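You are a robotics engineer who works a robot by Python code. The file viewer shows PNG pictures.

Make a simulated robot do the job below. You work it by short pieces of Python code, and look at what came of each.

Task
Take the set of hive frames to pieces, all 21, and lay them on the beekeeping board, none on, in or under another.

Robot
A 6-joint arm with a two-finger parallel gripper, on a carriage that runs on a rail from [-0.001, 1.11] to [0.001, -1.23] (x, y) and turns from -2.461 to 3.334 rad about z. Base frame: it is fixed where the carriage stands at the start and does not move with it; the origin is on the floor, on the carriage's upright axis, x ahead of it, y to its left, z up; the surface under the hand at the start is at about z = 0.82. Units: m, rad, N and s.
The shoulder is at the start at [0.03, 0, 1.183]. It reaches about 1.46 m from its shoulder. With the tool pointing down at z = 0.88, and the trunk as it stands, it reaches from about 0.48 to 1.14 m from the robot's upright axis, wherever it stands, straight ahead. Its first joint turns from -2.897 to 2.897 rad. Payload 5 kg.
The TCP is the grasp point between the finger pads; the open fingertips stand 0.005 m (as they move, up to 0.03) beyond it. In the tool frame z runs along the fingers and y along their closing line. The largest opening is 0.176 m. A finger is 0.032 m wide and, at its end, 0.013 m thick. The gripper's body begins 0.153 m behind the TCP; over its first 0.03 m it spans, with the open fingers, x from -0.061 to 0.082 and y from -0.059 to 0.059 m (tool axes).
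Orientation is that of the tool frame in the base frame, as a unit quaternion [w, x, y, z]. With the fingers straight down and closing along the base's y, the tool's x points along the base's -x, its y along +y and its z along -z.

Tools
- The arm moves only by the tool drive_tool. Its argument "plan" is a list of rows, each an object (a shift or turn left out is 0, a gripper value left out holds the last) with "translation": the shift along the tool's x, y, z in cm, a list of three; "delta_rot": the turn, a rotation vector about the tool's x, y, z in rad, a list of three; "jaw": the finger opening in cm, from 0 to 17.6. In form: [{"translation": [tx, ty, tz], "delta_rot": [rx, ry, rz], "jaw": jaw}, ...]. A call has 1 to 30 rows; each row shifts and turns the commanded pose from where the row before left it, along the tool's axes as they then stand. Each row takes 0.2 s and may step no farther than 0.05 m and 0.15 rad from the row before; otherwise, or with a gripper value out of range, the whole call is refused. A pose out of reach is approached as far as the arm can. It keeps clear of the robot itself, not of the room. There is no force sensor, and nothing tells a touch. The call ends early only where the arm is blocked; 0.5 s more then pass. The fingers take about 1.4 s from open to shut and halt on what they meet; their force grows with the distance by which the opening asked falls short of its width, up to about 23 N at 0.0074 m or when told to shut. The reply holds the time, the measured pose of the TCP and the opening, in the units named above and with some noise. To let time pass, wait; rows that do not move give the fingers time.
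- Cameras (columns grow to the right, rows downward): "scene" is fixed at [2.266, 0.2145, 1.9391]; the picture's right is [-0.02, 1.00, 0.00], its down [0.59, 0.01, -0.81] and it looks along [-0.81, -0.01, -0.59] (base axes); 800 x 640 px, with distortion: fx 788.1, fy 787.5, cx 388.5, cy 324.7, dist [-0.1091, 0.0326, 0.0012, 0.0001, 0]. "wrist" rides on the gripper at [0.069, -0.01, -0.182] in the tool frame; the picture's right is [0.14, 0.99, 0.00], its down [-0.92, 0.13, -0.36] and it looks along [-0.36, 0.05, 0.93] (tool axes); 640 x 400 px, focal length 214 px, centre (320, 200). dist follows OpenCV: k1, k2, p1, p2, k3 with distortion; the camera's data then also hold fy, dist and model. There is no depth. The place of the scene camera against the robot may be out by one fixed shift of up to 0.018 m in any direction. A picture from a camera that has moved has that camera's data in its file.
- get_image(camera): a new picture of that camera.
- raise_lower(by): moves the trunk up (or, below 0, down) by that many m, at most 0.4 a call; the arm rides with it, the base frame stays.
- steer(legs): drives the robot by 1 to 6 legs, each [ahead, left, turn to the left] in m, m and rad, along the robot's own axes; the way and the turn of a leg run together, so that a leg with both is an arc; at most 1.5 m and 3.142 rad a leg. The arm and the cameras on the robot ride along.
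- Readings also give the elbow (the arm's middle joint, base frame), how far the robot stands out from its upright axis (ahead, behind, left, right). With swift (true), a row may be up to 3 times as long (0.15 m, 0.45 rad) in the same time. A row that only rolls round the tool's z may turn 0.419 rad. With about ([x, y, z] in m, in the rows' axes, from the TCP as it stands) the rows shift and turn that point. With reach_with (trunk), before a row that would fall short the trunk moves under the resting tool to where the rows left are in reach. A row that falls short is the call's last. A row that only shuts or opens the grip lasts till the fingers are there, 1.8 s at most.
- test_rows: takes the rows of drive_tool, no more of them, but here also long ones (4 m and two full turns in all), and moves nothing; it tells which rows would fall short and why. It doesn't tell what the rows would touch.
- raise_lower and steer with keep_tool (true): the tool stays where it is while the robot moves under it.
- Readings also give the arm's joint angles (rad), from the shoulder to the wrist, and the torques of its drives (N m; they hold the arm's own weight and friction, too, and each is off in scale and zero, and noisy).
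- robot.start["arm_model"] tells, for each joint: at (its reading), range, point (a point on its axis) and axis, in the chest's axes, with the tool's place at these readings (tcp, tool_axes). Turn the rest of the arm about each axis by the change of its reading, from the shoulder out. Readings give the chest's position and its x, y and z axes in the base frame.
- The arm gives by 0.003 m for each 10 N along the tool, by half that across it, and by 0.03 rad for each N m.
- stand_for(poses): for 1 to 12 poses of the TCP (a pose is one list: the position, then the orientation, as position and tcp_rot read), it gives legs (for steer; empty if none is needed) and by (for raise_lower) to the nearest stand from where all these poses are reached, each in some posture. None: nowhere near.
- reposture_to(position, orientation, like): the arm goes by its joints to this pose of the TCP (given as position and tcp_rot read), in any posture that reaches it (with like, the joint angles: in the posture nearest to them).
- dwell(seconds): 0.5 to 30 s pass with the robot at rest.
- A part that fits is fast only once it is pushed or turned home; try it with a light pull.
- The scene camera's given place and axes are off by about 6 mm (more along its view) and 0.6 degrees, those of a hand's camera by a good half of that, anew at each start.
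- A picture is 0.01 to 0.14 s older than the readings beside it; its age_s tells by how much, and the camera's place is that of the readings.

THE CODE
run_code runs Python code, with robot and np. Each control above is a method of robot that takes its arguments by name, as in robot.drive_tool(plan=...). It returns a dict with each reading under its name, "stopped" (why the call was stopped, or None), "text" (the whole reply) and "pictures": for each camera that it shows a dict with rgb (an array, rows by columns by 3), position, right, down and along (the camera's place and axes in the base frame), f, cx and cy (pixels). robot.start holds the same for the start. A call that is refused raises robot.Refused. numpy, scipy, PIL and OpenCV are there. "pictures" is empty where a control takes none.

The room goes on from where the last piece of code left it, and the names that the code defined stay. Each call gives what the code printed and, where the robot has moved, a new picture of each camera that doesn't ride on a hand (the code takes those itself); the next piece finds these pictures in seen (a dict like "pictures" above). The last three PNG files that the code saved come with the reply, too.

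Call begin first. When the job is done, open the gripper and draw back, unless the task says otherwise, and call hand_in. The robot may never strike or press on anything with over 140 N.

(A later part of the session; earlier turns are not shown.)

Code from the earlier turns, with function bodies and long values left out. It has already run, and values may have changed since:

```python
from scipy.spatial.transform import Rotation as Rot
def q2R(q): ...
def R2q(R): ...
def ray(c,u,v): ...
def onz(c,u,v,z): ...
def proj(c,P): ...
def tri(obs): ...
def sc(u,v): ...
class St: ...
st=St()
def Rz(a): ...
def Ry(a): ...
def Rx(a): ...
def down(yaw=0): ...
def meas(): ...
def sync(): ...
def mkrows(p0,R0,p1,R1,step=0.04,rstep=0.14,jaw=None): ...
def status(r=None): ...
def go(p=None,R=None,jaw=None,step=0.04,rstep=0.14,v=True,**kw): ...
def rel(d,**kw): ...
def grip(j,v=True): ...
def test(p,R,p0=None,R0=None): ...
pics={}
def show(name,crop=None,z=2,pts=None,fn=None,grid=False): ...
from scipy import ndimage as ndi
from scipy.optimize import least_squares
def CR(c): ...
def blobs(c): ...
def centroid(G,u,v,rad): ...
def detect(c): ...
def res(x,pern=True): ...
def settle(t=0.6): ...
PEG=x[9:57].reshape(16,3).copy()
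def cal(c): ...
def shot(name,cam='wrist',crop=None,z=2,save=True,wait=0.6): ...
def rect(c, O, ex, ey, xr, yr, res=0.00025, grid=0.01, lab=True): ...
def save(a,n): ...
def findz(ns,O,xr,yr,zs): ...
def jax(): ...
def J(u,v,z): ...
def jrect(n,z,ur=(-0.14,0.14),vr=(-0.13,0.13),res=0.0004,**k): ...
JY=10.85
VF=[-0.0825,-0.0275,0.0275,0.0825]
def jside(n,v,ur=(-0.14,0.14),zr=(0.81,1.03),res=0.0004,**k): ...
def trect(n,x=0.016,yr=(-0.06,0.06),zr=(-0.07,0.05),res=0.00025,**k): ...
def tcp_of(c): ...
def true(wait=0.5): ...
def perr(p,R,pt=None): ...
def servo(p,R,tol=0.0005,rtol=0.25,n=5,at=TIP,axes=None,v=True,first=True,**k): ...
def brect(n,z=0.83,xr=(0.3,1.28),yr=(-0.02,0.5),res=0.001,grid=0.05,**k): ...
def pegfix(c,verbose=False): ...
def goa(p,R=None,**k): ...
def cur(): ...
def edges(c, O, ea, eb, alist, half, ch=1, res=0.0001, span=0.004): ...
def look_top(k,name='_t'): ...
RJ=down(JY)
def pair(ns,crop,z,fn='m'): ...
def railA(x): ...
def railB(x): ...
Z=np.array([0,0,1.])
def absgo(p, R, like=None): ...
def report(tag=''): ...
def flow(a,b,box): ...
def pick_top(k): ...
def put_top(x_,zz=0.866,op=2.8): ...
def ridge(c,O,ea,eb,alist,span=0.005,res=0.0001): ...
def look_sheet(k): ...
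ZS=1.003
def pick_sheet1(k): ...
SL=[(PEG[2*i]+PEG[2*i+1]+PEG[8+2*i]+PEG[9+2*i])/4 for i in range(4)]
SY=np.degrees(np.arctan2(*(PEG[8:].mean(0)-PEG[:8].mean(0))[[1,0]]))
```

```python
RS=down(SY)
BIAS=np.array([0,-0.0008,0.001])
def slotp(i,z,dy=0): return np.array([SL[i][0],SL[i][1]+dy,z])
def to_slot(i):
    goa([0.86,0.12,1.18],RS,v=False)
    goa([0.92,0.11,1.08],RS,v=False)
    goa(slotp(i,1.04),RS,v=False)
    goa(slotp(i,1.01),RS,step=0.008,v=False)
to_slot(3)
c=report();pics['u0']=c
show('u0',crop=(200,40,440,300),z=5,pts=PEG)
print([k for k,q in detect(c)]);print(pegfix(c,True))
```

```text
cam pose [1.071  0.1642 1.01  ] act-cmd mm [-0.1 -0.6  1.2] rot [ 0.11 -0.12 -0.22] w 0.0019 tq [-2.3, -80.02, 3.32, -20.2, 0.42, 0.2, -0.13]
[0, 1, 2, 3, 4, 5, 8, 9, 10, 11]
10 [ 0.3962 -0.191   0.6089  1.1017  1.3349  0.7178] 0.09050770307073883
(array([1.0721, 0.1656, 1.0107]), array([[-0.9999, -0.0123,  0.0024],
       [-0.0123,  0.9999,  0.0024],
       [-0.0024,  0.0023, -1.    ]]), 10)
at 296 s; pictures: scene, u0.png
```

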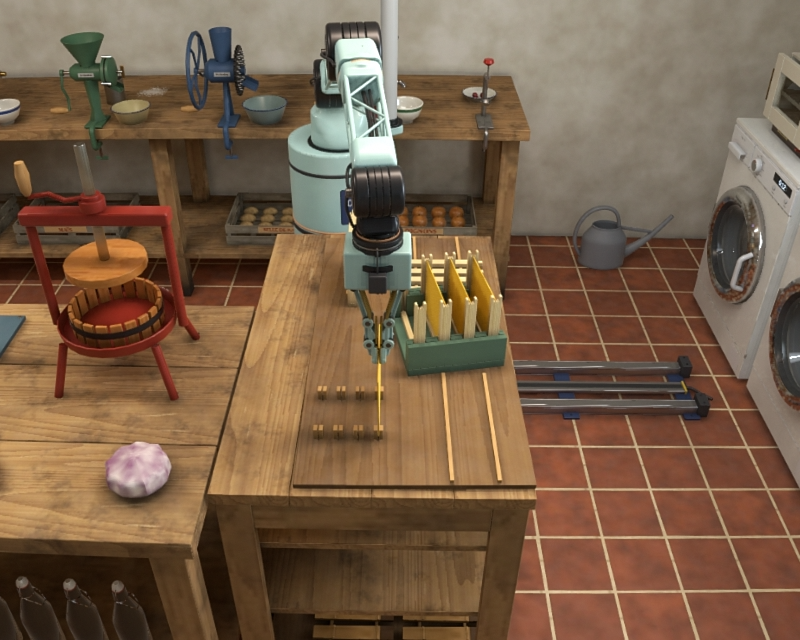

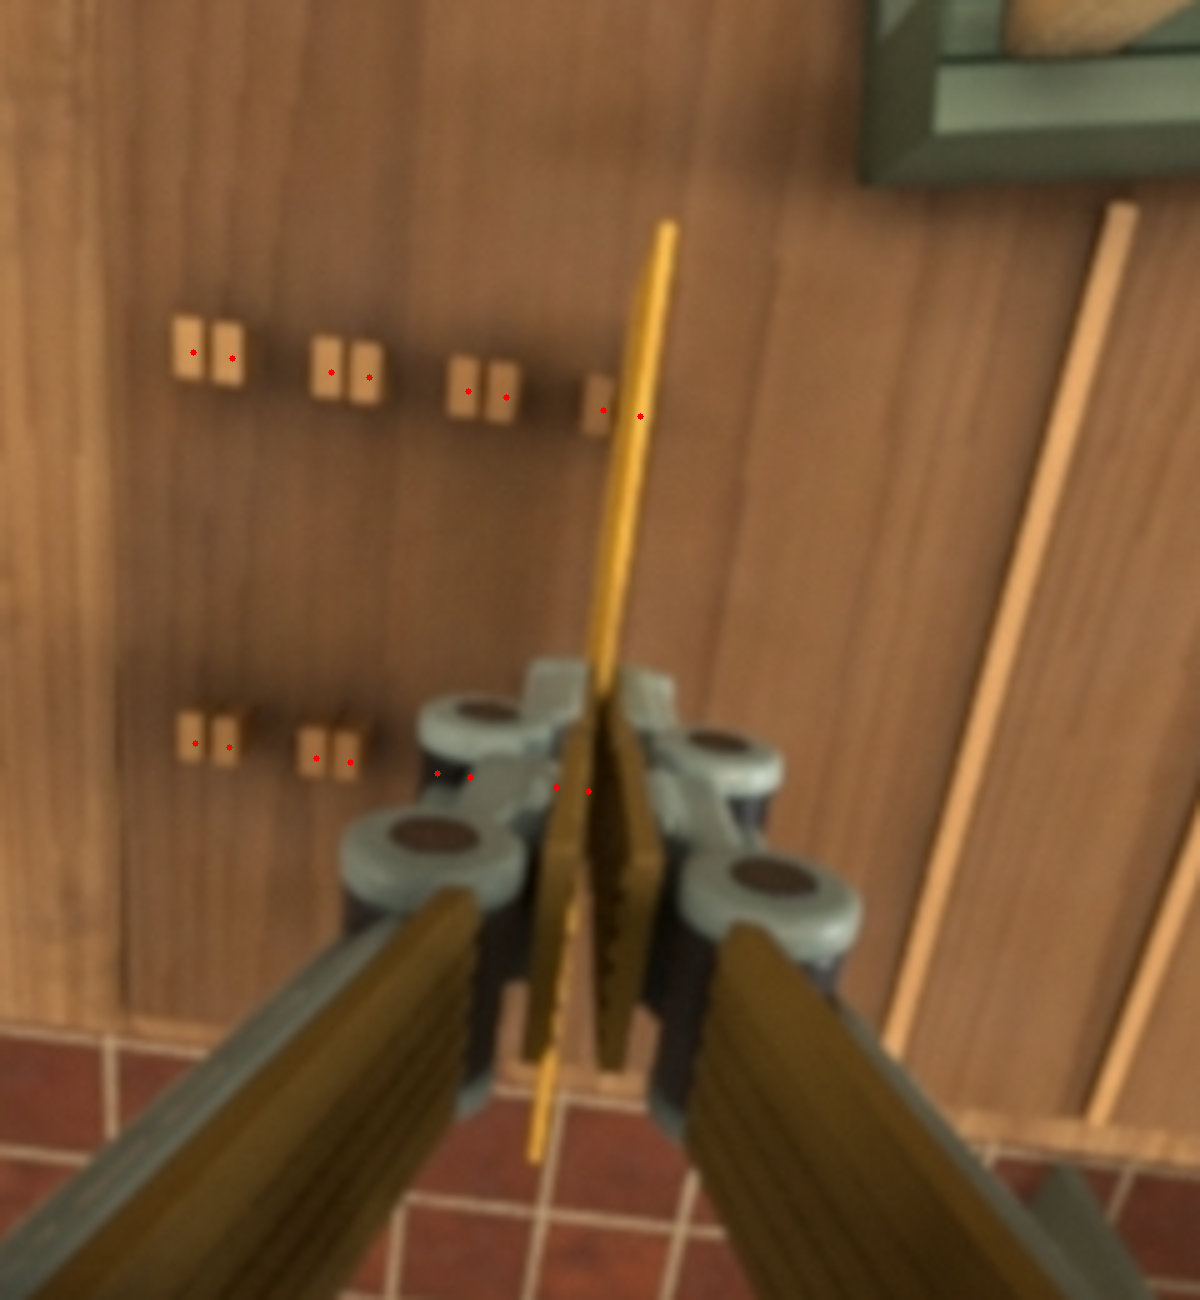

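```python
def sheet_in_hand(c,top=0.0063,bot=0.1443,plot=False):
    pa,Ra=tcp_of(c);ex,ey,ez=Ra.T
    e=ridge(c,pa+top*ez,ex,ey,[0.085,0.07,0.055,0.04,-0.078,-0.085])
    sl,ic=np.polyfit(e[:,0],e[:,1],1)
    ys=[]
    for a in (0.085,0.078,0.044,0.036):
        im=rect(c,pa+bot*ez+a*ex,ey,ex,(-0.008,0.012),(-0.004,0.004),0.0001,grid=0).astype(float).mean(0)
        bs=-0.008+np.arange(len(im))*0.0001
        b=ndi.gaussian_filter1d(im[:,2],3); bg=b[(bs>-0.006)&(bs<-0.004)].mean(); lo=b[(bs>0)&(bs<0.004)].min()
        j=np.argmax((b<(bg+lo)/2)&(bs>-0.004)); ys.append((a,bs[j],bg,lo))
        if plot: print(a,np.round(im[::10,2]),np.round(im[::10,0]))
    print('top ridge',np.round(e[:,1]*1000,2),'slope deg',round(np.degrees(sl),2),'ic',round(ic*1000,2));print('bottom face edge',[(a,round(y*1000,2),round(u),round(v)) for a,y,u,v in ys])
    return sl,ic,ys
sl,ic,ys=sheet_in_hand(c,plot=True)
pa,Ra=tcp_of(c)
save(rect(c,pa+0.1443*Ra[:,2],Ra[:,1],-Ra[:,0],(-0.02,0.02),(-0.11,-0.02),0.0001,grid=0.005),'m')
```

```text
0.085 [57. 56. 54. 53. 53. 51. 50. 49. 44. 36. 31. 36. 51. 68. 76. 71. 58. 46. 46. 54.] [129. 127. 125. 125. 127. 131. 140. 151. 161. 167. 174. 191. 215. 237. 241. 222. 188. 156. 140. 139.]
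0.078 [49. 49. 47. 45. 42. 41. 41. 43. 42. 36. 31. 35. 49. 65. 73. 69. 55. 44. 44. 52.] [113. 112. 110. 108. 109. 115. 128. 144. 158. 167. 175. 191. 215. 236. 240. 221. 187. 155. 139. 137.]
0.044 [47. 46. 45. 44. 41. 40. 42. 43. 41. 36. 31. 34. 47. 62. 71. 68. 54. 40. 38. 45.] [115. 113. 113. 112. 113. 119. 131. 146. 159. 167. 175. 190. 213. 232. 236. 220. 186. 151. 132. 130.]
0.036 [48. 47. 46. 45. 44. 44. 45. 46. 43. 36. 31. 35. 47. 62. 69. 65. 52. 40. 39. 46.] [121. 120. 119. 119. 120. 127. 137. 150. 162. 168. 176. 190. 211. 229. 232. 214. 183. 151. 134. 133.]
top ridge [ 0.1  0.   0.   0.1 -0.1  0. ] slope deg 0.04 ic 0.01
bottom face edge [(0.085, np.float64(0.3), 53, 31), (0.078, np.float64(0.7), 45, 32), (0.044, np.float64(0.8), 43, 31), (0.036, np.float64(0.8), 45, 31)]
at 296 s; pictures: m.png
```

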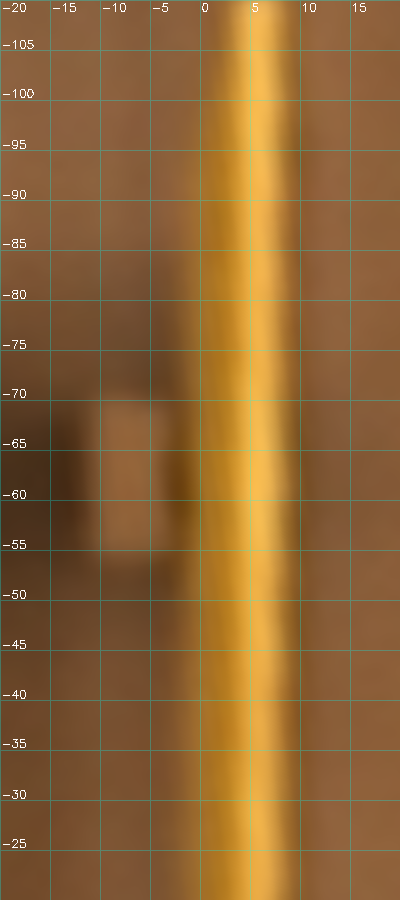

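```python
BOT=0.1443
def slot_err(i,v=True):
    c=shot('_s',save=False); r=pegfix2(c); pf,Rf,n=r
    out=[]
    for a,(k0,k1) in ((0.06,(2*i,2*i+1)),(-0.06,(8+2*i,9+2*i))):
        b=pf+Rf@[a,-0.0001,BOT]; s=(PEG[k0]+PEG[k1])/2
        out.append((b-s)@Rz(SY)[:,1])
    zb=pf[2]-BOT
    if v: print('n',n,'near/far mm',np.round(np.array(out)*1000,2),'bottom z',round(zb,4),'z act-cmd',round((pf[2]-st.p[2])*1000,2),'dx',round((pf[0]-SL[i][0])*1000,1),'roll',round(np.degrees(Rf[1,2]),2),'tq',st.last['joint torques'][:2],st.last['joint torques'][3])
    return np.array(out),zb,pf
pegfix2=pegfix
def align(i,tol=0.00035,n=8):
    for it in range(n):
        e,zb,pf=slot_err(i)
        if np.abs(e).max()<tol: return True
        dyaw=-np.degrees((e[1]-e[0])/0.12)
        Rn=Rz(dyaw*0.8)@st.R if abs(dyaw)>0.12 else st.R
        go(st.p+np.array([0,-e.mean()*0.7,0]),Rn,v=False)
    return False
goa(slotp(3,1.0035,-0.0005),RS,step=0.003,v=False)
print(align(3))
```

```text
n 10 near/far mm [ 0.28 -0.12] bottom z 0.8596 z act-cmd 1.41 dx 1.2 roll 0.13 tq [-2.61, -80.36] -19.92
True
at 298 s; pictures: scene
```

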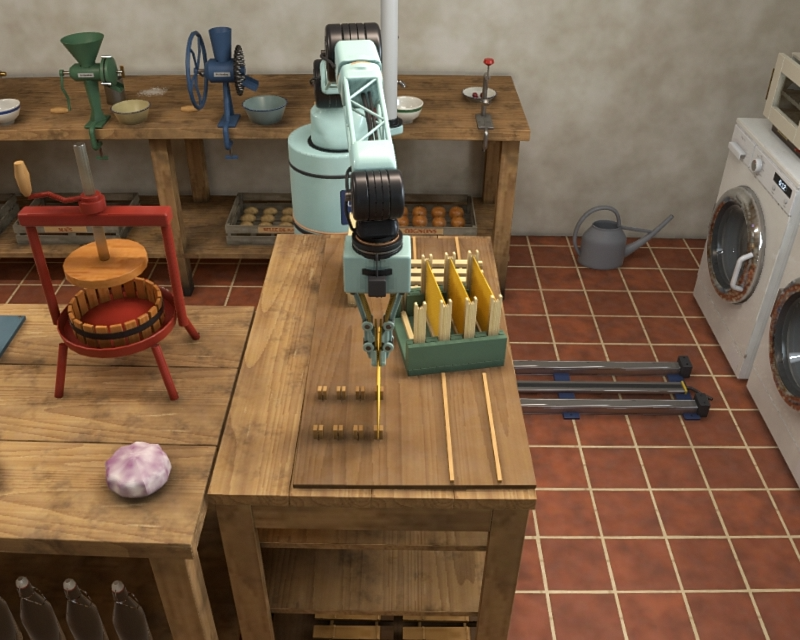

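```python
def descend(i,zend,stp=0.002):
    e,zb,pf=slot_err(i,v=False); off=pf[2]-st.p[2]; tq=st.last['joint torques'][1]
    while zb>zend:
        rel([0,0,-stp],step=0.001,v=False)
        e,zb,pf=slot_err(i)
        if pf[2]-st.p[2]>off+0.0013 or st.last['joint torques'][1]>tq+2.5:
            print('contact'); return False
    return True
print(descend(3,0.849))
```

```text
n 10 near/far mm [ 0.28 -0.25] bottom z 0.8573 z act-cmd 1.09 dx 1.4 roll 0.13 tq [-2.22, -80.48] -19.24
n 10 near/far mm [ 0.27 -0.27] bottom z 0.8572 z act-cmd 3.0 dx 1.4 roll 0.14 tq [-2.54, -77.52] -18.13
contact
False
at 301 s; pictures: scene
```

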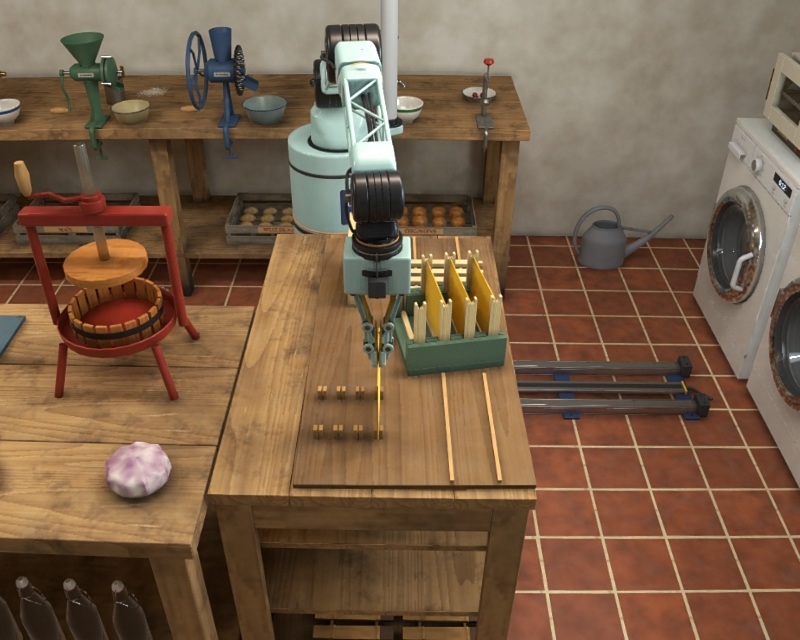

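```python
def tqavg(n=10):
    T=[]
    for _ in range(n):
        st.last=robot.drive_tool(plan=[{}]);T.append(st.last['joint torques'])
    return np.mean(T,0)
T1=tqavg(); pics['u1']=shot('u1',save=False)
rel([0,0,0.004],step=0.002,v=False); slot_err(3); T0=tqavg(); pics['u0']=pics['_s']
print(T1,T0,T1-T0)
sheet_in_hand(pics['u1']);
ims=[]
for n in ('u0','u1'):
    c=pics[n];pa,Ra=tcp_of(c)
    ims.append(rect(c,pa+0.146*Ra[:,2],Ra[:,1],-Ra[:,0],(-0.055,0.015),(-0.085,-0.04),0.0001,grid=0.005))
save(np.concatenate(ims,1),'m')
```

```text
n 12 near/far mm [ 0.35 -0.04] bottom z 0.8597 z act-cmd 1.53 dx 1.0 roll 0.24 tq [-2.69, -80.03] -19.89
[ -2.618 -77.148   3.581 -18.427   0.419   0.482  -0.145] [ -2.421 -80.157   3.549 -19.98    0.376   0.241  -0.133] [-0.197  3.009  0.032  1.553  0.043  0.241 -0.012]
top ridge [0.1 0.1 0.  0.1 0.  0. ] slope deg 0.03 ic 0.04
bottom face edge [(0.085, np.float64(0.3), 46, 28), (0.078, np.float64(-3.1), 39, 29), (0.044, np.float64(-3.4), 34, 27), (0.036, np.float64(0.7), 39, 28)]
at 309 s; pictures: scene, m.png
```

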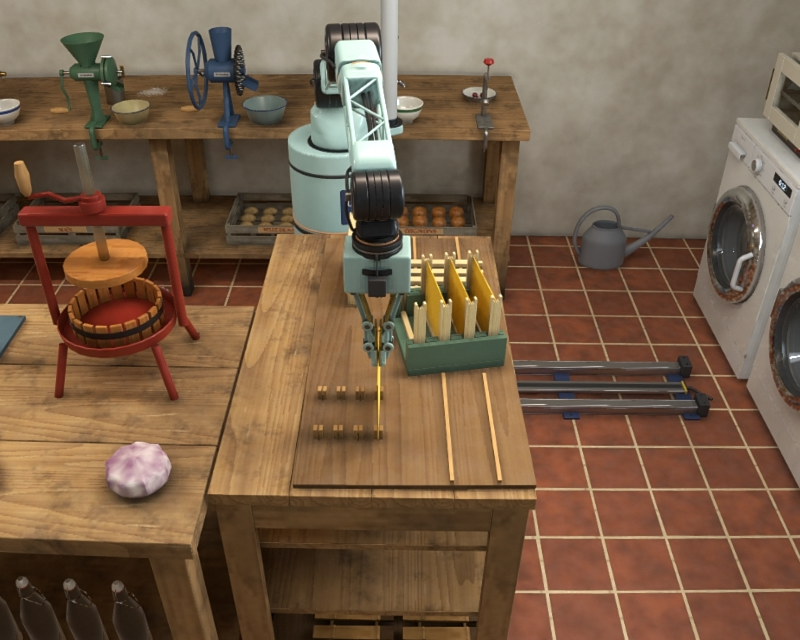

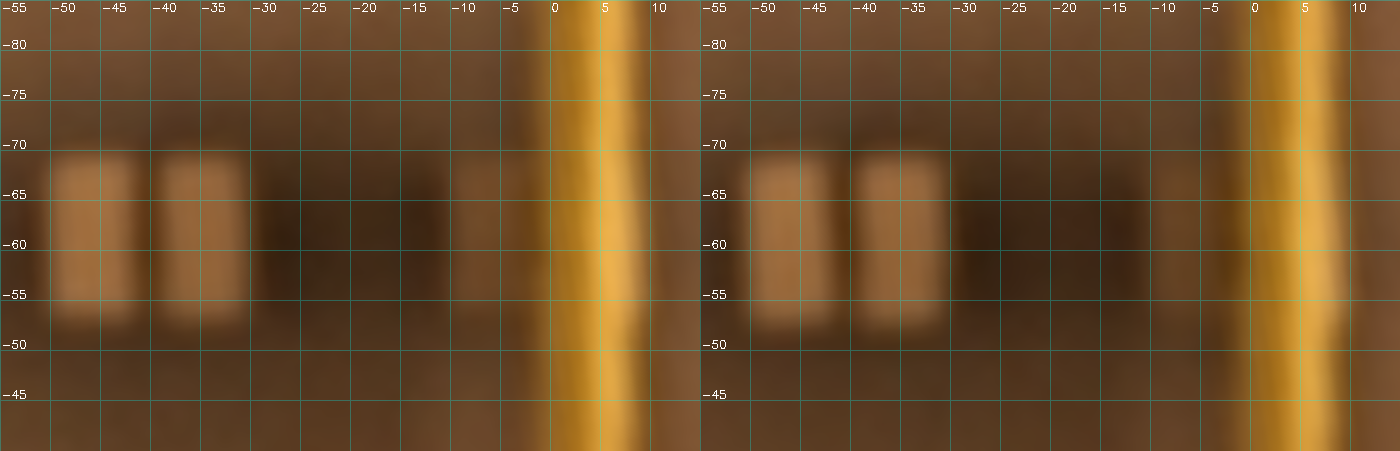

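```python
def align(i,target=0.0,tol=0.00022,ytol=0.0003,n=10):
    for it in range(n):
        e,zb,pf=slot_err(i)
        m=e.mean()-target; d=e[1]-e[0]
        if abs(m)<tol and abs(d)<ytol: return True
        dyaw=-np.degrees(d/0.12)
        Rn=Rz(dyaw*0.7)@st.R if abs(d)>=ytol else st.R
        go(st.p+np.array([0,-np.sign(m)*max(abs(m)*0.6,0.0002)*(abs(m)>=tol),0]),Rn,v=False)
    return False
print(align(3,target=-0.0005))
print(descend(3,0.849))
```

```text
n 10 near/far mm [ 0.18 -0.23] bottom z 0.859 z act-cmd 0.84 dx 1.1 roll 0.21 tq [-2.09, -80.58] -19.74
n 10 near/far mm [ 0.2  -0.22] bottom z 0.8591 z act-cmd 0.9 dx 1.0 roll 0.21 tq [-2.53, -80.22] -20.24
n 10 near/far mm [-1.22 -0.6 ] bottom z 0.8596 z act-cmd 1.36 dx 0.8 roll 0.23 tq [-2.28, -79.79] -20.3
n 10 near/far mm [-1.18 -0.58] bottom z 0.8596 z act-cmd 1.37 dx 0.8 roll 0.23 tq [-2.56, -79.95] -19.84
n 10 near/far mm [-0.65 -1.05] bottom z 0.8598 z act-cmd 1.59 dx 0.7 roll 0.23 tq [-2.73, -80.17] -19.79
n 10 near/far mm [ 0.19 -0.2 ] bottom z 0.8597 z act-cmd 1.51 dx 0.7 roll 0.17 tq [-2.14, -80.5] -19.82
n 10 near/far mm [ 0.17 -0.24] bottom z 0.8596 z act-cmd 1.44 dx 0.7 roll 0.17 tq [-2.36, -80.05] -20.34
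n 12 near/far mm [-1.1  -0.48] bottom z 0.8605 z act-cmd 2.35 dx 0.7 roll 0.25 tq [-2.43, -79.81] -20.04
n 10 near/far mm [-1.16 -0.56] bottom z 0.8603 z act-cmd 2.14 dx 0.7 roll 0.24 tq [-2.58, -80.07] -20.31
n 10 near/far mm [ 0.26 -0.23] bottom z 0.8596 z act-cmd 1.44 dx 1.0 roll 0.15 tq [-2.53, -80.21] -19.83
False
n 10 near/far mm [-0.67 -1.11] bottom z 0.8585 z act-cmd 2.32 dx 0.8 roll 0.14 tq [-2.65, -80.56] -19.72
n 12 near/far mm [-0.56 -0.89] bottom z 0.8571 z act-cmd 2.88 dx 0.6 roll 0.21 tq [-2.14, -79.41] -19.21
n 10 near/far mm [-0.58 -1.09] bottom z 0.8533 z act-cmd 1.15 dx 0.7 roll 0.18 tq [-2.29, -80.26] -19.61
n 10 near/far mm [-0.58 -0.98] bottom z 0.8523 z act-cmd 2.12 dx 0.8 roll 0.21 tq [-2.13, -80.47] -19.64
n 10 near/far mm [-0.61 -1.09] bottom z 0.8492 z act-cmd 1.01 dx 0.9 roll 0.1 tq [-2.41, -80.48] -20.02
n 12 near/far mm [-0.4  -0.85] bottom z 0.8488 z act-cmd 2.58 dx 1.0 roll 0.19 tq [-2.6, -80.33] -19.85
True
at 326 s; pictures: scene
```

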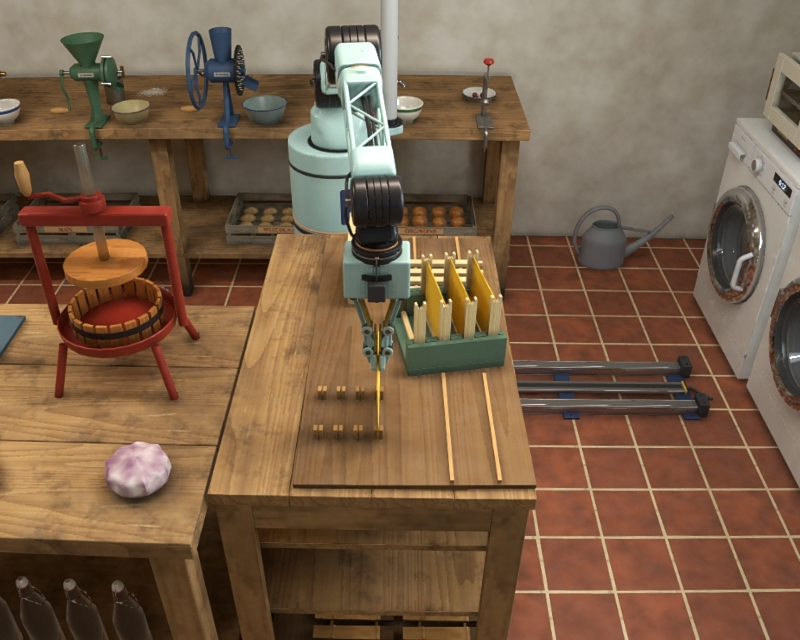

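```python
def descend(i,zend,stp=0.002,base=None):
    e,zb,pf=slot_err(i,v=False); tq=base if base is not None else tqavg(3)[1]
    while zb>zend:
        rel([0,0,-stp],step=0.001,v=False)
        e,zb,pf=slot_err(i)
        if st.last['joint torques'][1]>tq+1.8 and tqavg(3)[1]>tq+1.8:
            print('contact'); return False
    return True
print(descend(3,0.838,0.004)); print(descend(3,0.826,0.0015))
```

```text
n 10 near/far mm [-0.59 -1.11] bottom z 0.8438 z act-cmd 1.59 dx 1.1 roll 0.12 tq [-2.4, -80.36] -19.82
n 10 near/far mm [-0.56 -0.95] bottom z 0.8398 z act-cmd 1.59 dx 0.6 roll 0.12 tq [-2.37, -80.28] -20.55
n 10 near/far mm [-0.43 -0.79] bottom z 0.8356 z act-cmd 1.36 dx 0.5 roll 0.21 tq [-2.27, -80.47] -19.28
True
n 10 near/far mm [-0.5  -0.87] bottom z 0.8342 z act-cmd 1.52 dx 0.5 roll 0.09 tq [-2.53, -80.42] -20.19
n 10 near/far mm [-0.52 -0.87] bottom z 0.8326 z act-cmd 1.37 dx 0.5 roll 0.14 tq [-2.47, -80.56] -20.1
n 10 near/far mm [-0.42 -0.86] bottom z 0.8323 z act-cmd 2.64 dx 1.1 roll 0.16 tq [-2.44, -78.03] -17.94
contact
False
at 339 s; pictures: scene
```

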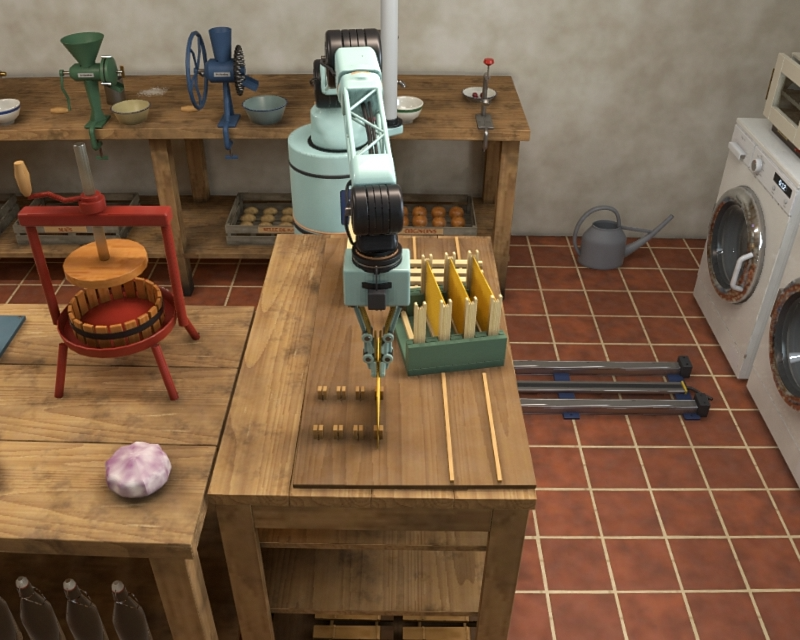

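```python
def release_sheet():
    rel([0,0,0.0006],v=False)
    grip(2.0,v=False); settle(0.6)
    rel([0,0,0.04],step=0.008,v=False); shot('rs',crop=(200,40,440,300),z=3)
    goa([1.0,0.13,1.09],v=False)
release_sheet()
def pick_sheet(k):
    eu,ev=jax()
    goa(J(0,VF[k],1.09),RJ,v=False)
    goa(J(0,VF[k],1.045),RJ,jaw=1.6,v=False); settle(0.6)
    dv=look_sheet(k); assert abs(dv)<0.003
    goa(J(0,VF[k]+dv,ZS+0.0008),RJ,step=0.012,v=False)
    dv=look_sheet(k)
    if abs(dv)>0.0007: rel(ev*dv,v=False); look_sheet(k)
    grip(0,v=False); pics['t0']=report('gripped'); shot('s0',cam='scene',save=False,wait=0)
    rel([0,0,0.012],step=0.002,v=False)
    rel([0,0,0.03],step=0.005,v=False)
    pics['t1']=report('lifted'); shot('s1',cam='scene',save=False,wait=0)
    pair(['s0','s1'],(380,220,520,390),5,'m2')
pick_sheet(1)
```

```text
sheet v [ 0.   0.  -0.1 -0.1 -0.1  0.   0.1] dv 0.92 dyaw -0.04 tip [0.8128 0.2829 1.0259]
sheet v [-0.1 -0.1 -0.2 -0.2 -0.3 -0.3 -0.2] dv 0.07 dyaw -0.04 tip [0.8119 0.2834 0.9845]
gripped cam pose [0.812  0.2834 1.0045] act-cmd mm [ 0.5 -1.4  1.7] rot [-0.05  0.   -0.01] w 0.002 tq [-2.38, -63.61, 3.56, -15.66, 0.29, 0.29, -0.07]
lifted cam pose [0.8109 0.2842 1.0466] act-cmd mm [-0.4 -0.9  1.8] rot [-0.03 -0.02  0.11] w 0.002 tq [-2.49, -62.72, 3.83, -16.42, 0.36, 0.19, -0.1]
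at 355 s; pictures: scene, rs.png, m2.png
```

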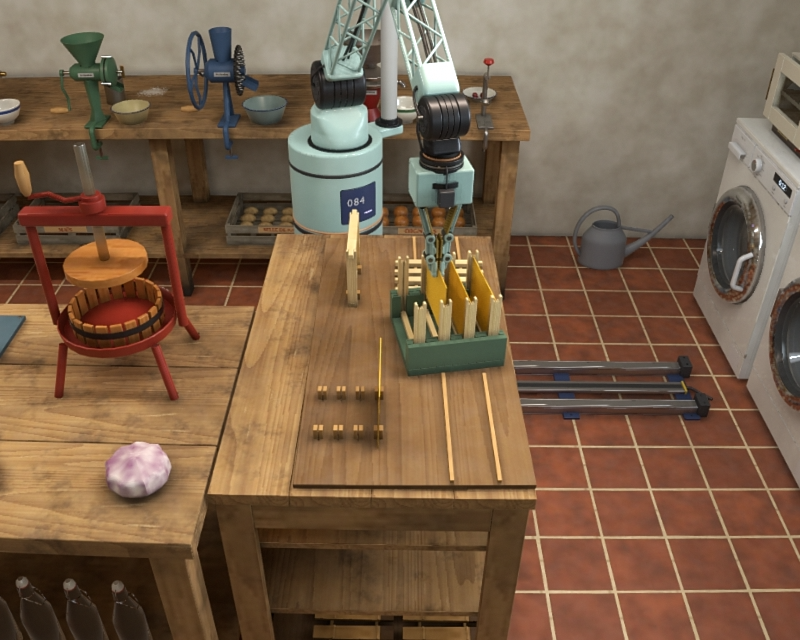

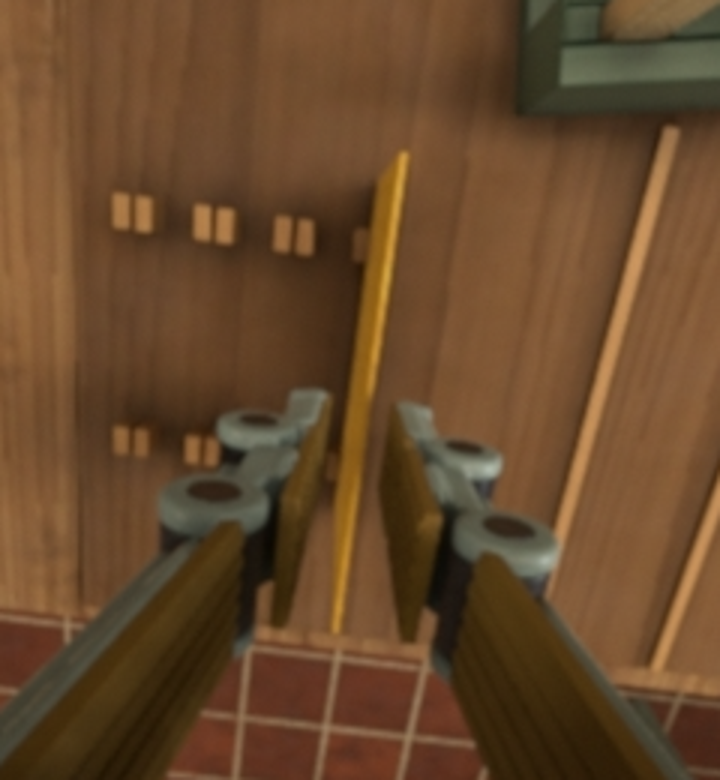

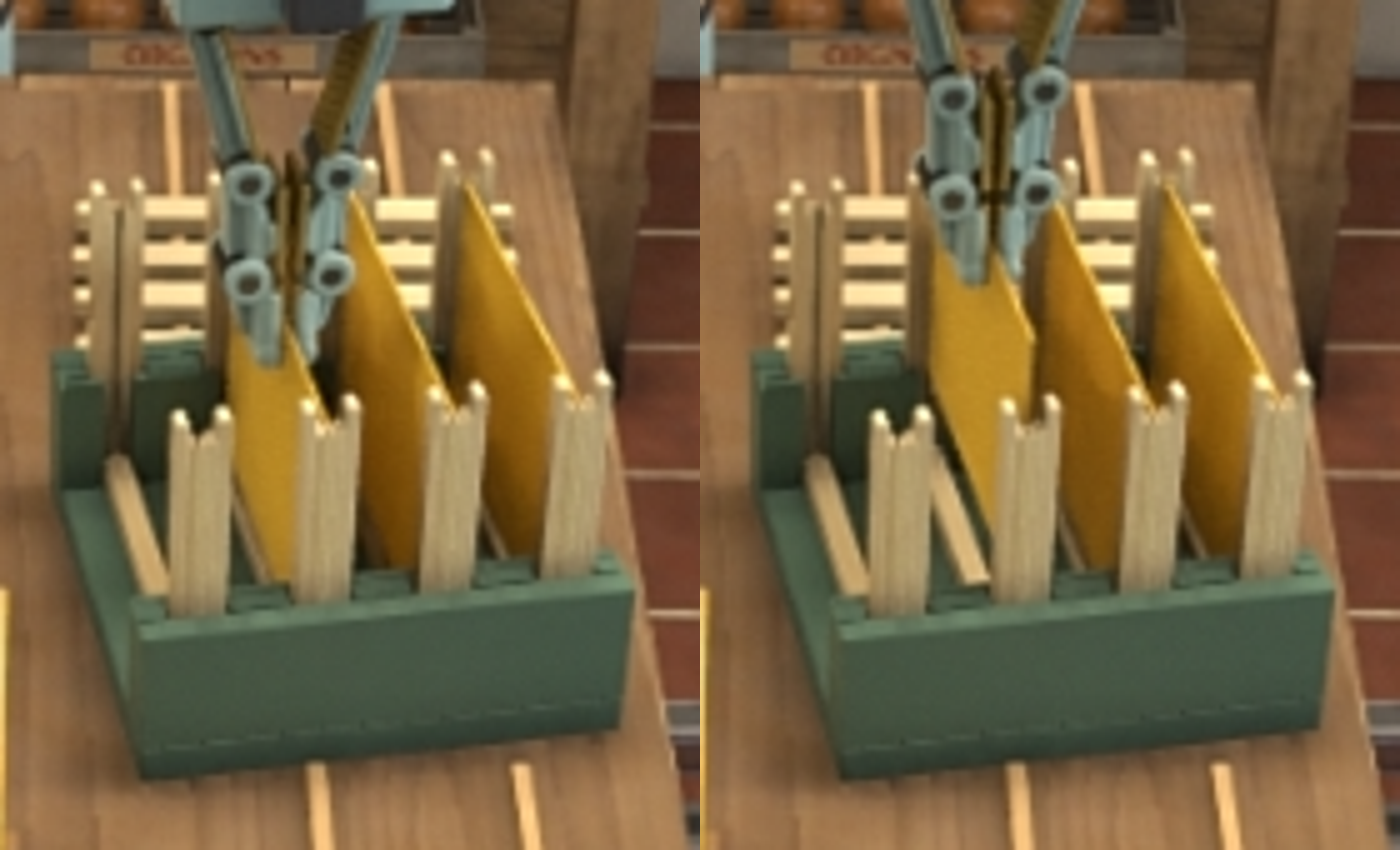

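```python
def pegfix2(c,verbose=False):
    ob=[(k,q) for k,q in detect(c) if k in VIS]
    assert len(ob)>=2,len(ob)
    ks=[k for k,q in ob];qs=np.array([q for k,q in ob]);R0=CR(c);o0=c['position']
    def f(e):
        X=(PEG[ks]-(o0+e[3:]))@(Rot.from_rotvec(e[:3]).as_matrix()@R0)
        return np.concatenate([(np.stack([c['cx']+c['f']*X[:,0]/X[:,2],c['cy']+c['f']*X[:,1]/X[:,2]],1)-qs).ravel()/0.1,e[:3]/0.001,e[3:]/0.0008])
    s=least_squares(f,np.zeros(6),loss='soft_l1',x_scale=1e-3);e=s.x
    pa,Ra=tcp_of(c);dR=Rot.from_rotvec(e[:3]).as_matrix()
    return o0+e[3:]+dR@(pa-o0),dR@Ra,len(ob)
def out_sheet():
    rel([0,0,0.06],step=0.006,v=False)
    rel([0,0,0.075],step=0.008,v=False); shot('s2',cam='scene',crop=(370,170,520,390),z=3)
def to_slot(i):
    y=SL[i][1]
    goa([0.86,y,1.18],RS,v=False)
    goa([0.92,y,1.08],RS,v=False)
    goa(slotp(i,1.04),RS,v=False)
    goa(slotp(i,1.012,-0.001),RS,step=0.008,v=False)
    goa(slotp(i,1.0045,-0.001),RS,step=0.003,v=False)
def align(i,target=-0.0007,tol=0.0004,n=8):
    for it in range(n):
        e,zb,pf=slot_err(i)
        m=e.mean()-target; d=e[1]-e[0]+0.0002
        if abs(m)<tol and abs(d)<0.0005: return True
        Rn=Rz(-np.degrees(d/0.12)*0.6)@st.R if abs(d)>=0.0005 else st.R
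        go(st.p+np.array([0,-np.sign(m)*max(abs(m)*0.6,0.0002)*(abs(m)>=tol),0]),Rn,v=False)
    return False
VIS=[0,1,2,3,8,9]
out_sheet(); to_slot(2)
c=shot('u0',crop=(200,40,440,300),z=3); sheet_in_hand(c)
print(align(2))
ok=descend(2,0.850)
```

```text
top ridge [ 2.1 -5.  -5.  -5.   4.3  2.4] slope deg -2.18 ic -0.48
bottom face edge [(0.085, np.float64(-2.3), 50, 47), (0.078, np.float64(-1.3), 43, 39), (0.044, np.float64(-3.8), 31, 30), (0.036, np.float64(-1.1), 35, 31)]
n 6 near/far mm [-0.77 -1.21] bottom z 0.8614 z act-cmd 2.16 dx 0.8 roll 0.17 tq [-2.53, -79.41] -19.49
True
n 6 near/far mm [-0.72 -0.97] bottom z 0.8595 z act-cmd 2.33 dx 0.6 roll 0.04 tq [-2.55, -79.65] -20.0
n 6 near/far mm [-0.63 -0.94] bottom z 0.8573 z act-cmd 2.11 dx 0.7 roll 0.01 tq [-2.73, -79.74] -19.81
n 6 near/far mm [-0.79 -1.21] bottom z 0.8548 z act-cmd 1.63 dx 0.9 roll 0.04 tq [-2.62, -79.89] -19.99
n 6 near/far mm [-0.66 -1.02] bottom z 0.8536 z act-cmd 2.38 dx 0.8 roll 0.25 tq [-2.64, -79.69] -20.18
n 6 near/far mm [-0.72 -1.06] bottom z 0.8511 z act-cmd 1.91 dx 0.9 roll 0.13 tq [-2.71, -79.67] -20.08
n 6 near/far mm [-0.7  -1.06] bottom z 0.8482 z act-cmd 1.04 dx 0.8 roll 0.0 tq [-2.37, -79.65] -20.1
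at 378 s; pictures: scene, s2.png, u0.png
```

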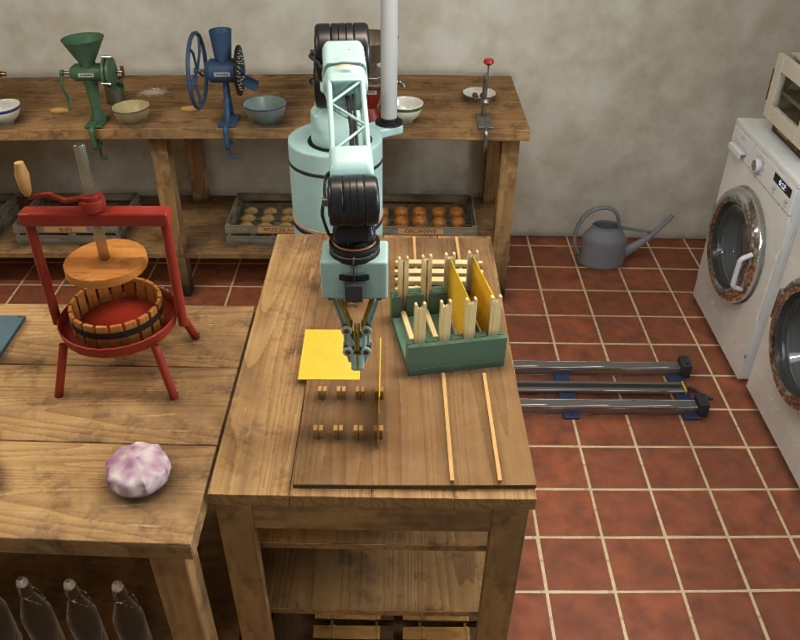

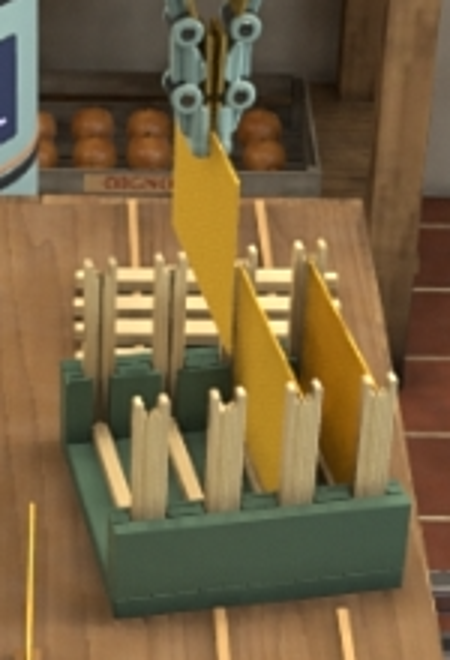

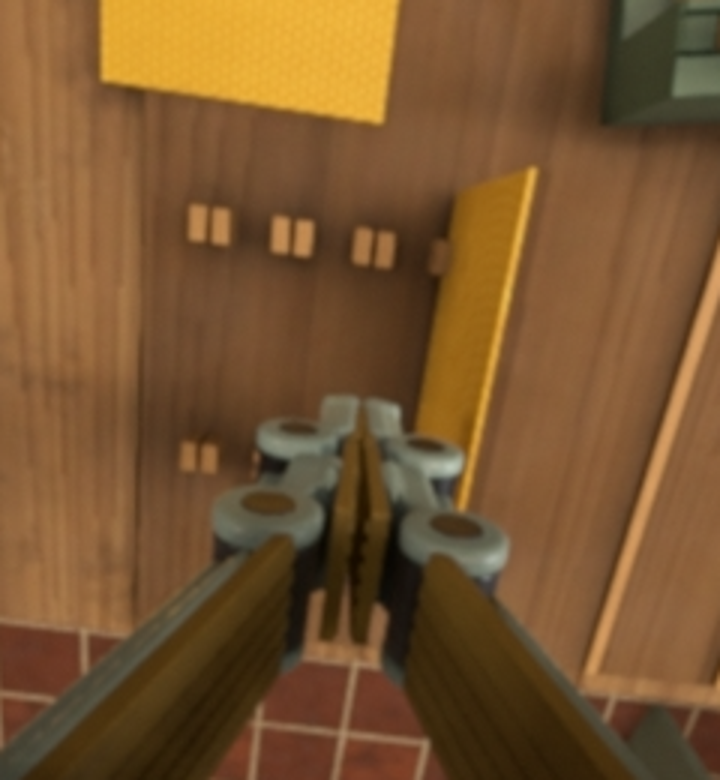

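```python
print(st.last['width'],pics['u0']['width'])
goa(slotp(2,1.06),RS,step=0.02,v=False)
goa([0.92,0.06,1.06],RS,jaw=17.6,v=False)
goa([0.90,0.06,0.98],RS,v=False)
shot('f0')
save(brect('f0',z=0.832,xr=(0.72,1.03),yr=(-0.06,0.22),res=0.0003,grid=0.01),'m')
shot('s1',cam='scene',crop=(270,290,430,460),z=5,wait=0)
```

```text
0.0001 0.0001
at 382 s; pictures: scene, f0.png, m.png, s1.png
```

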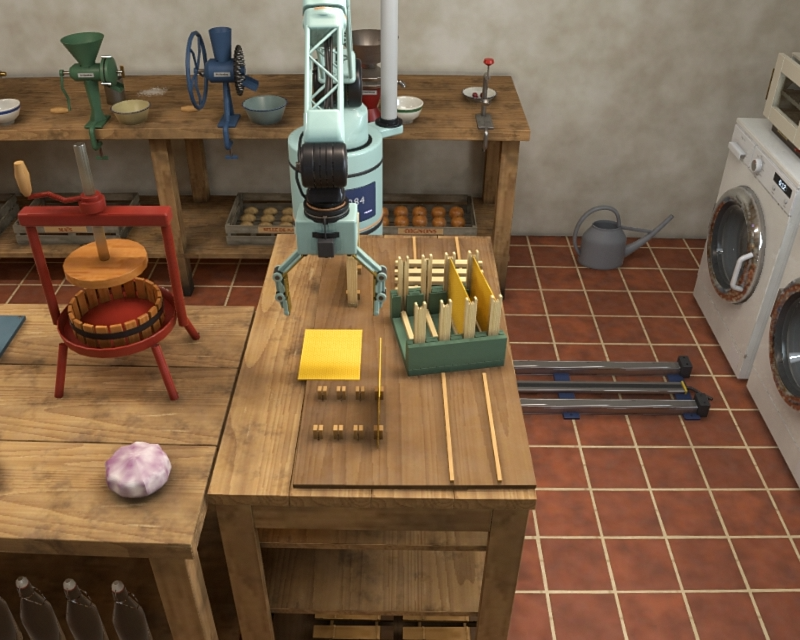

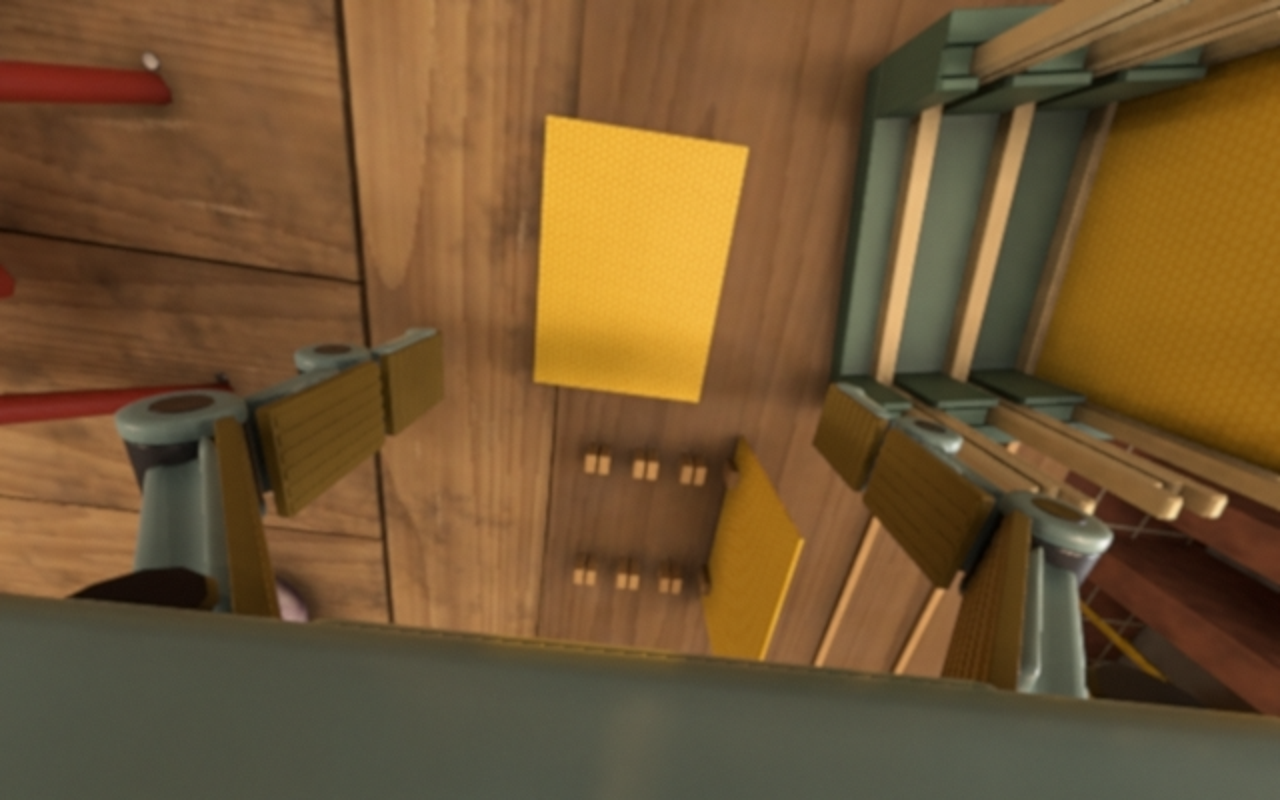

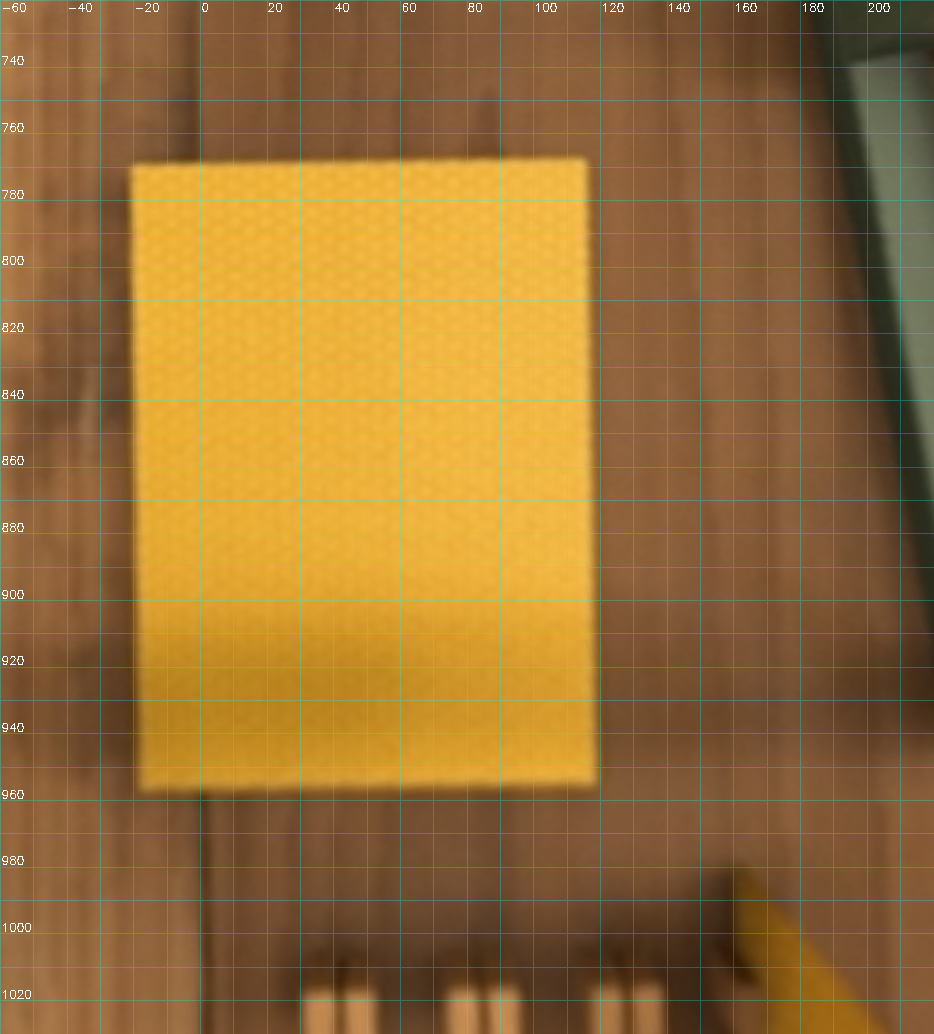

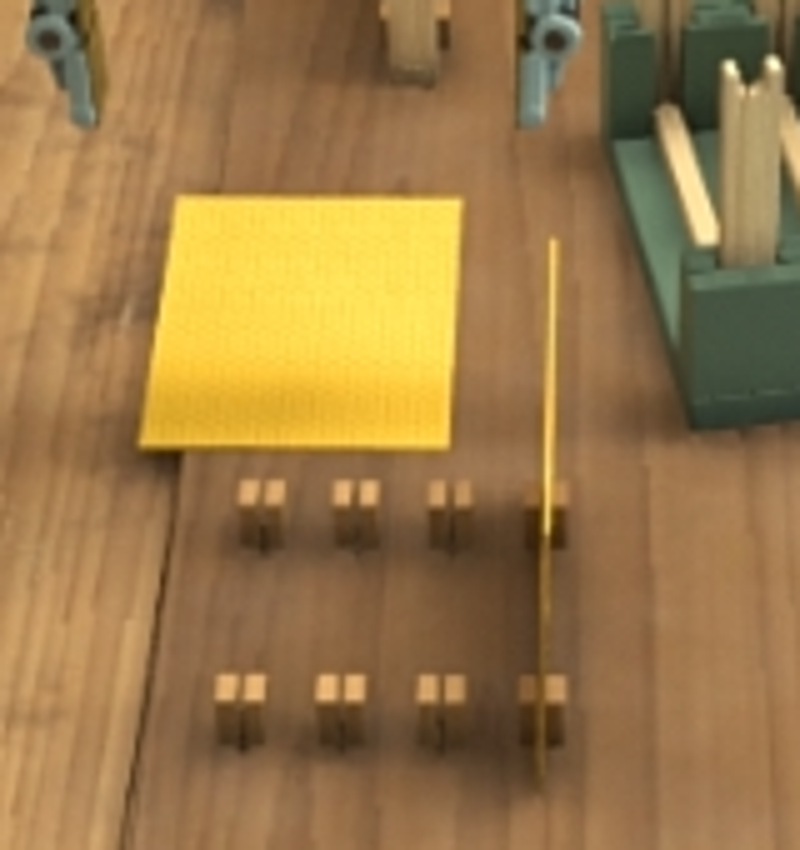

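```python
def ext(w): return 0.030-(0.0944-np.sqrt(0.0944**2-((w-0.048)/2)**2))
print(ext(0.145),ext(0.137))
PS=np.array([0.862,0.049,0])
goa(PS+0.90*Z,RS,jaw=14.6,v=False); settle(0.6)
goa(PS+0.86*Z,RS,step=0.01,v=False)
c=report();pa,Ra=tcp_of(c)
e=edges(c,PS+0.832*Z,Rz(SY)[:,0],Rz(SY)[:,1],[-0.08,-0.06,-0.04],0.0685,ch=1);print(e*1000, (pa-PS)*1000)
show('_r',fn='m')
```

```text
0.01658833249302026 0.018853288223348877
 cam pose [0.8626 0.0478 0.8591] act-cmd mm [-0.  -1.8  0.5] rot [ 0.21 -0.19 -0.15] w 0.1457 tq [-2.62, -67.61, 3.41, -12.1, 0.31, 0.18, -0.13]
[[-80.     0.4  136.4 ]
 [-60.     0.4  136.2 ]
 [-40.     0.25 136.3 ]] [  0.5877  -1.2365 859.0738]
at 386 s; pictures: scene, m.png
```

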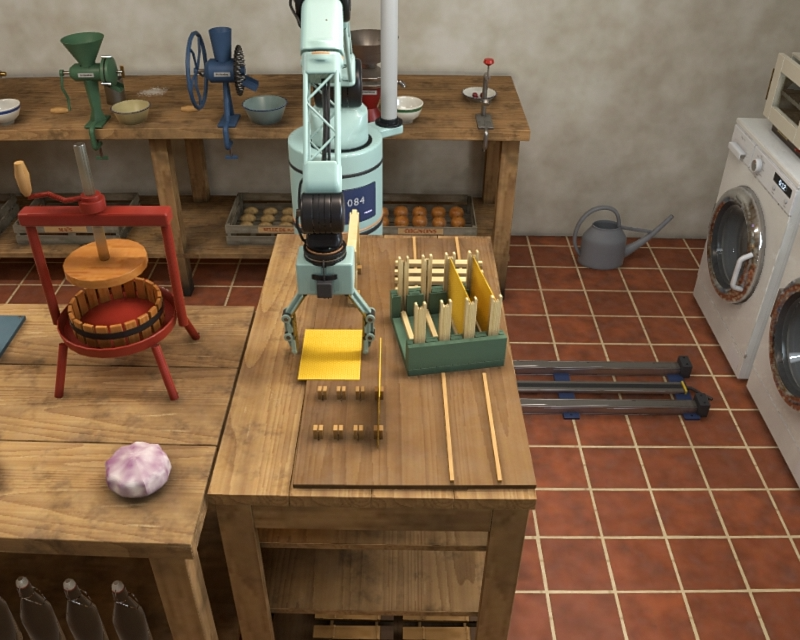

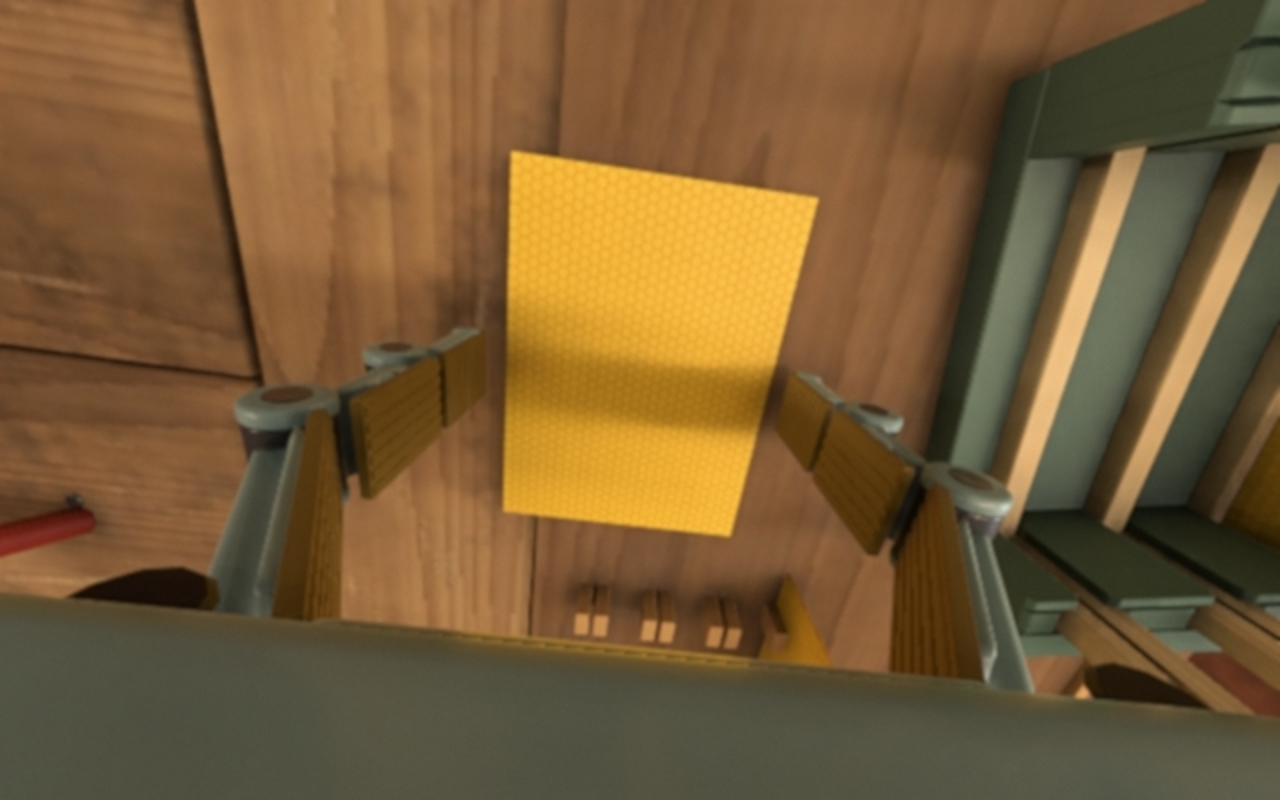

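```python
rel([-0.0005,0.0013,0],v=False)
def touch(zmin,stp=0.001,th=1.0,n=3,v=True):
    base=tqavg(5)[1]
    while cur()[2]>zmin:
        rel([0,0,-stp],step=0.001,v=False); t=tqavg(n)[1]
        if v: print(round(cur()[2],4),round(t-base,2),end=' | ')
        if t>base+th: print('touch'); return True
    print('no touch'); return False
grip(14.2,v=False)
rel([0,0,-0.008],step=0.002,v=False)
touch(0.842); report()
show('_r',fn='m',crop=(200,50,460,300),z=4)
```

```text
0.851 -0.11 | 0.85 -0.07 | 0.849 -0.18 | 0.848 0.24 | 0.847 1.3 | touch
 cam pose [0.8611 0.0492 0.8489] act-cmd mm [-0.4 -1.7  2.7] rot [ 0.5  -0.11 -0.07] w 0.1417 tq [-3.4, -66.0, 3.35, -11.23, 0.47, 0.28, -0.09]
at 397 s; pictures: scene, m.png
```

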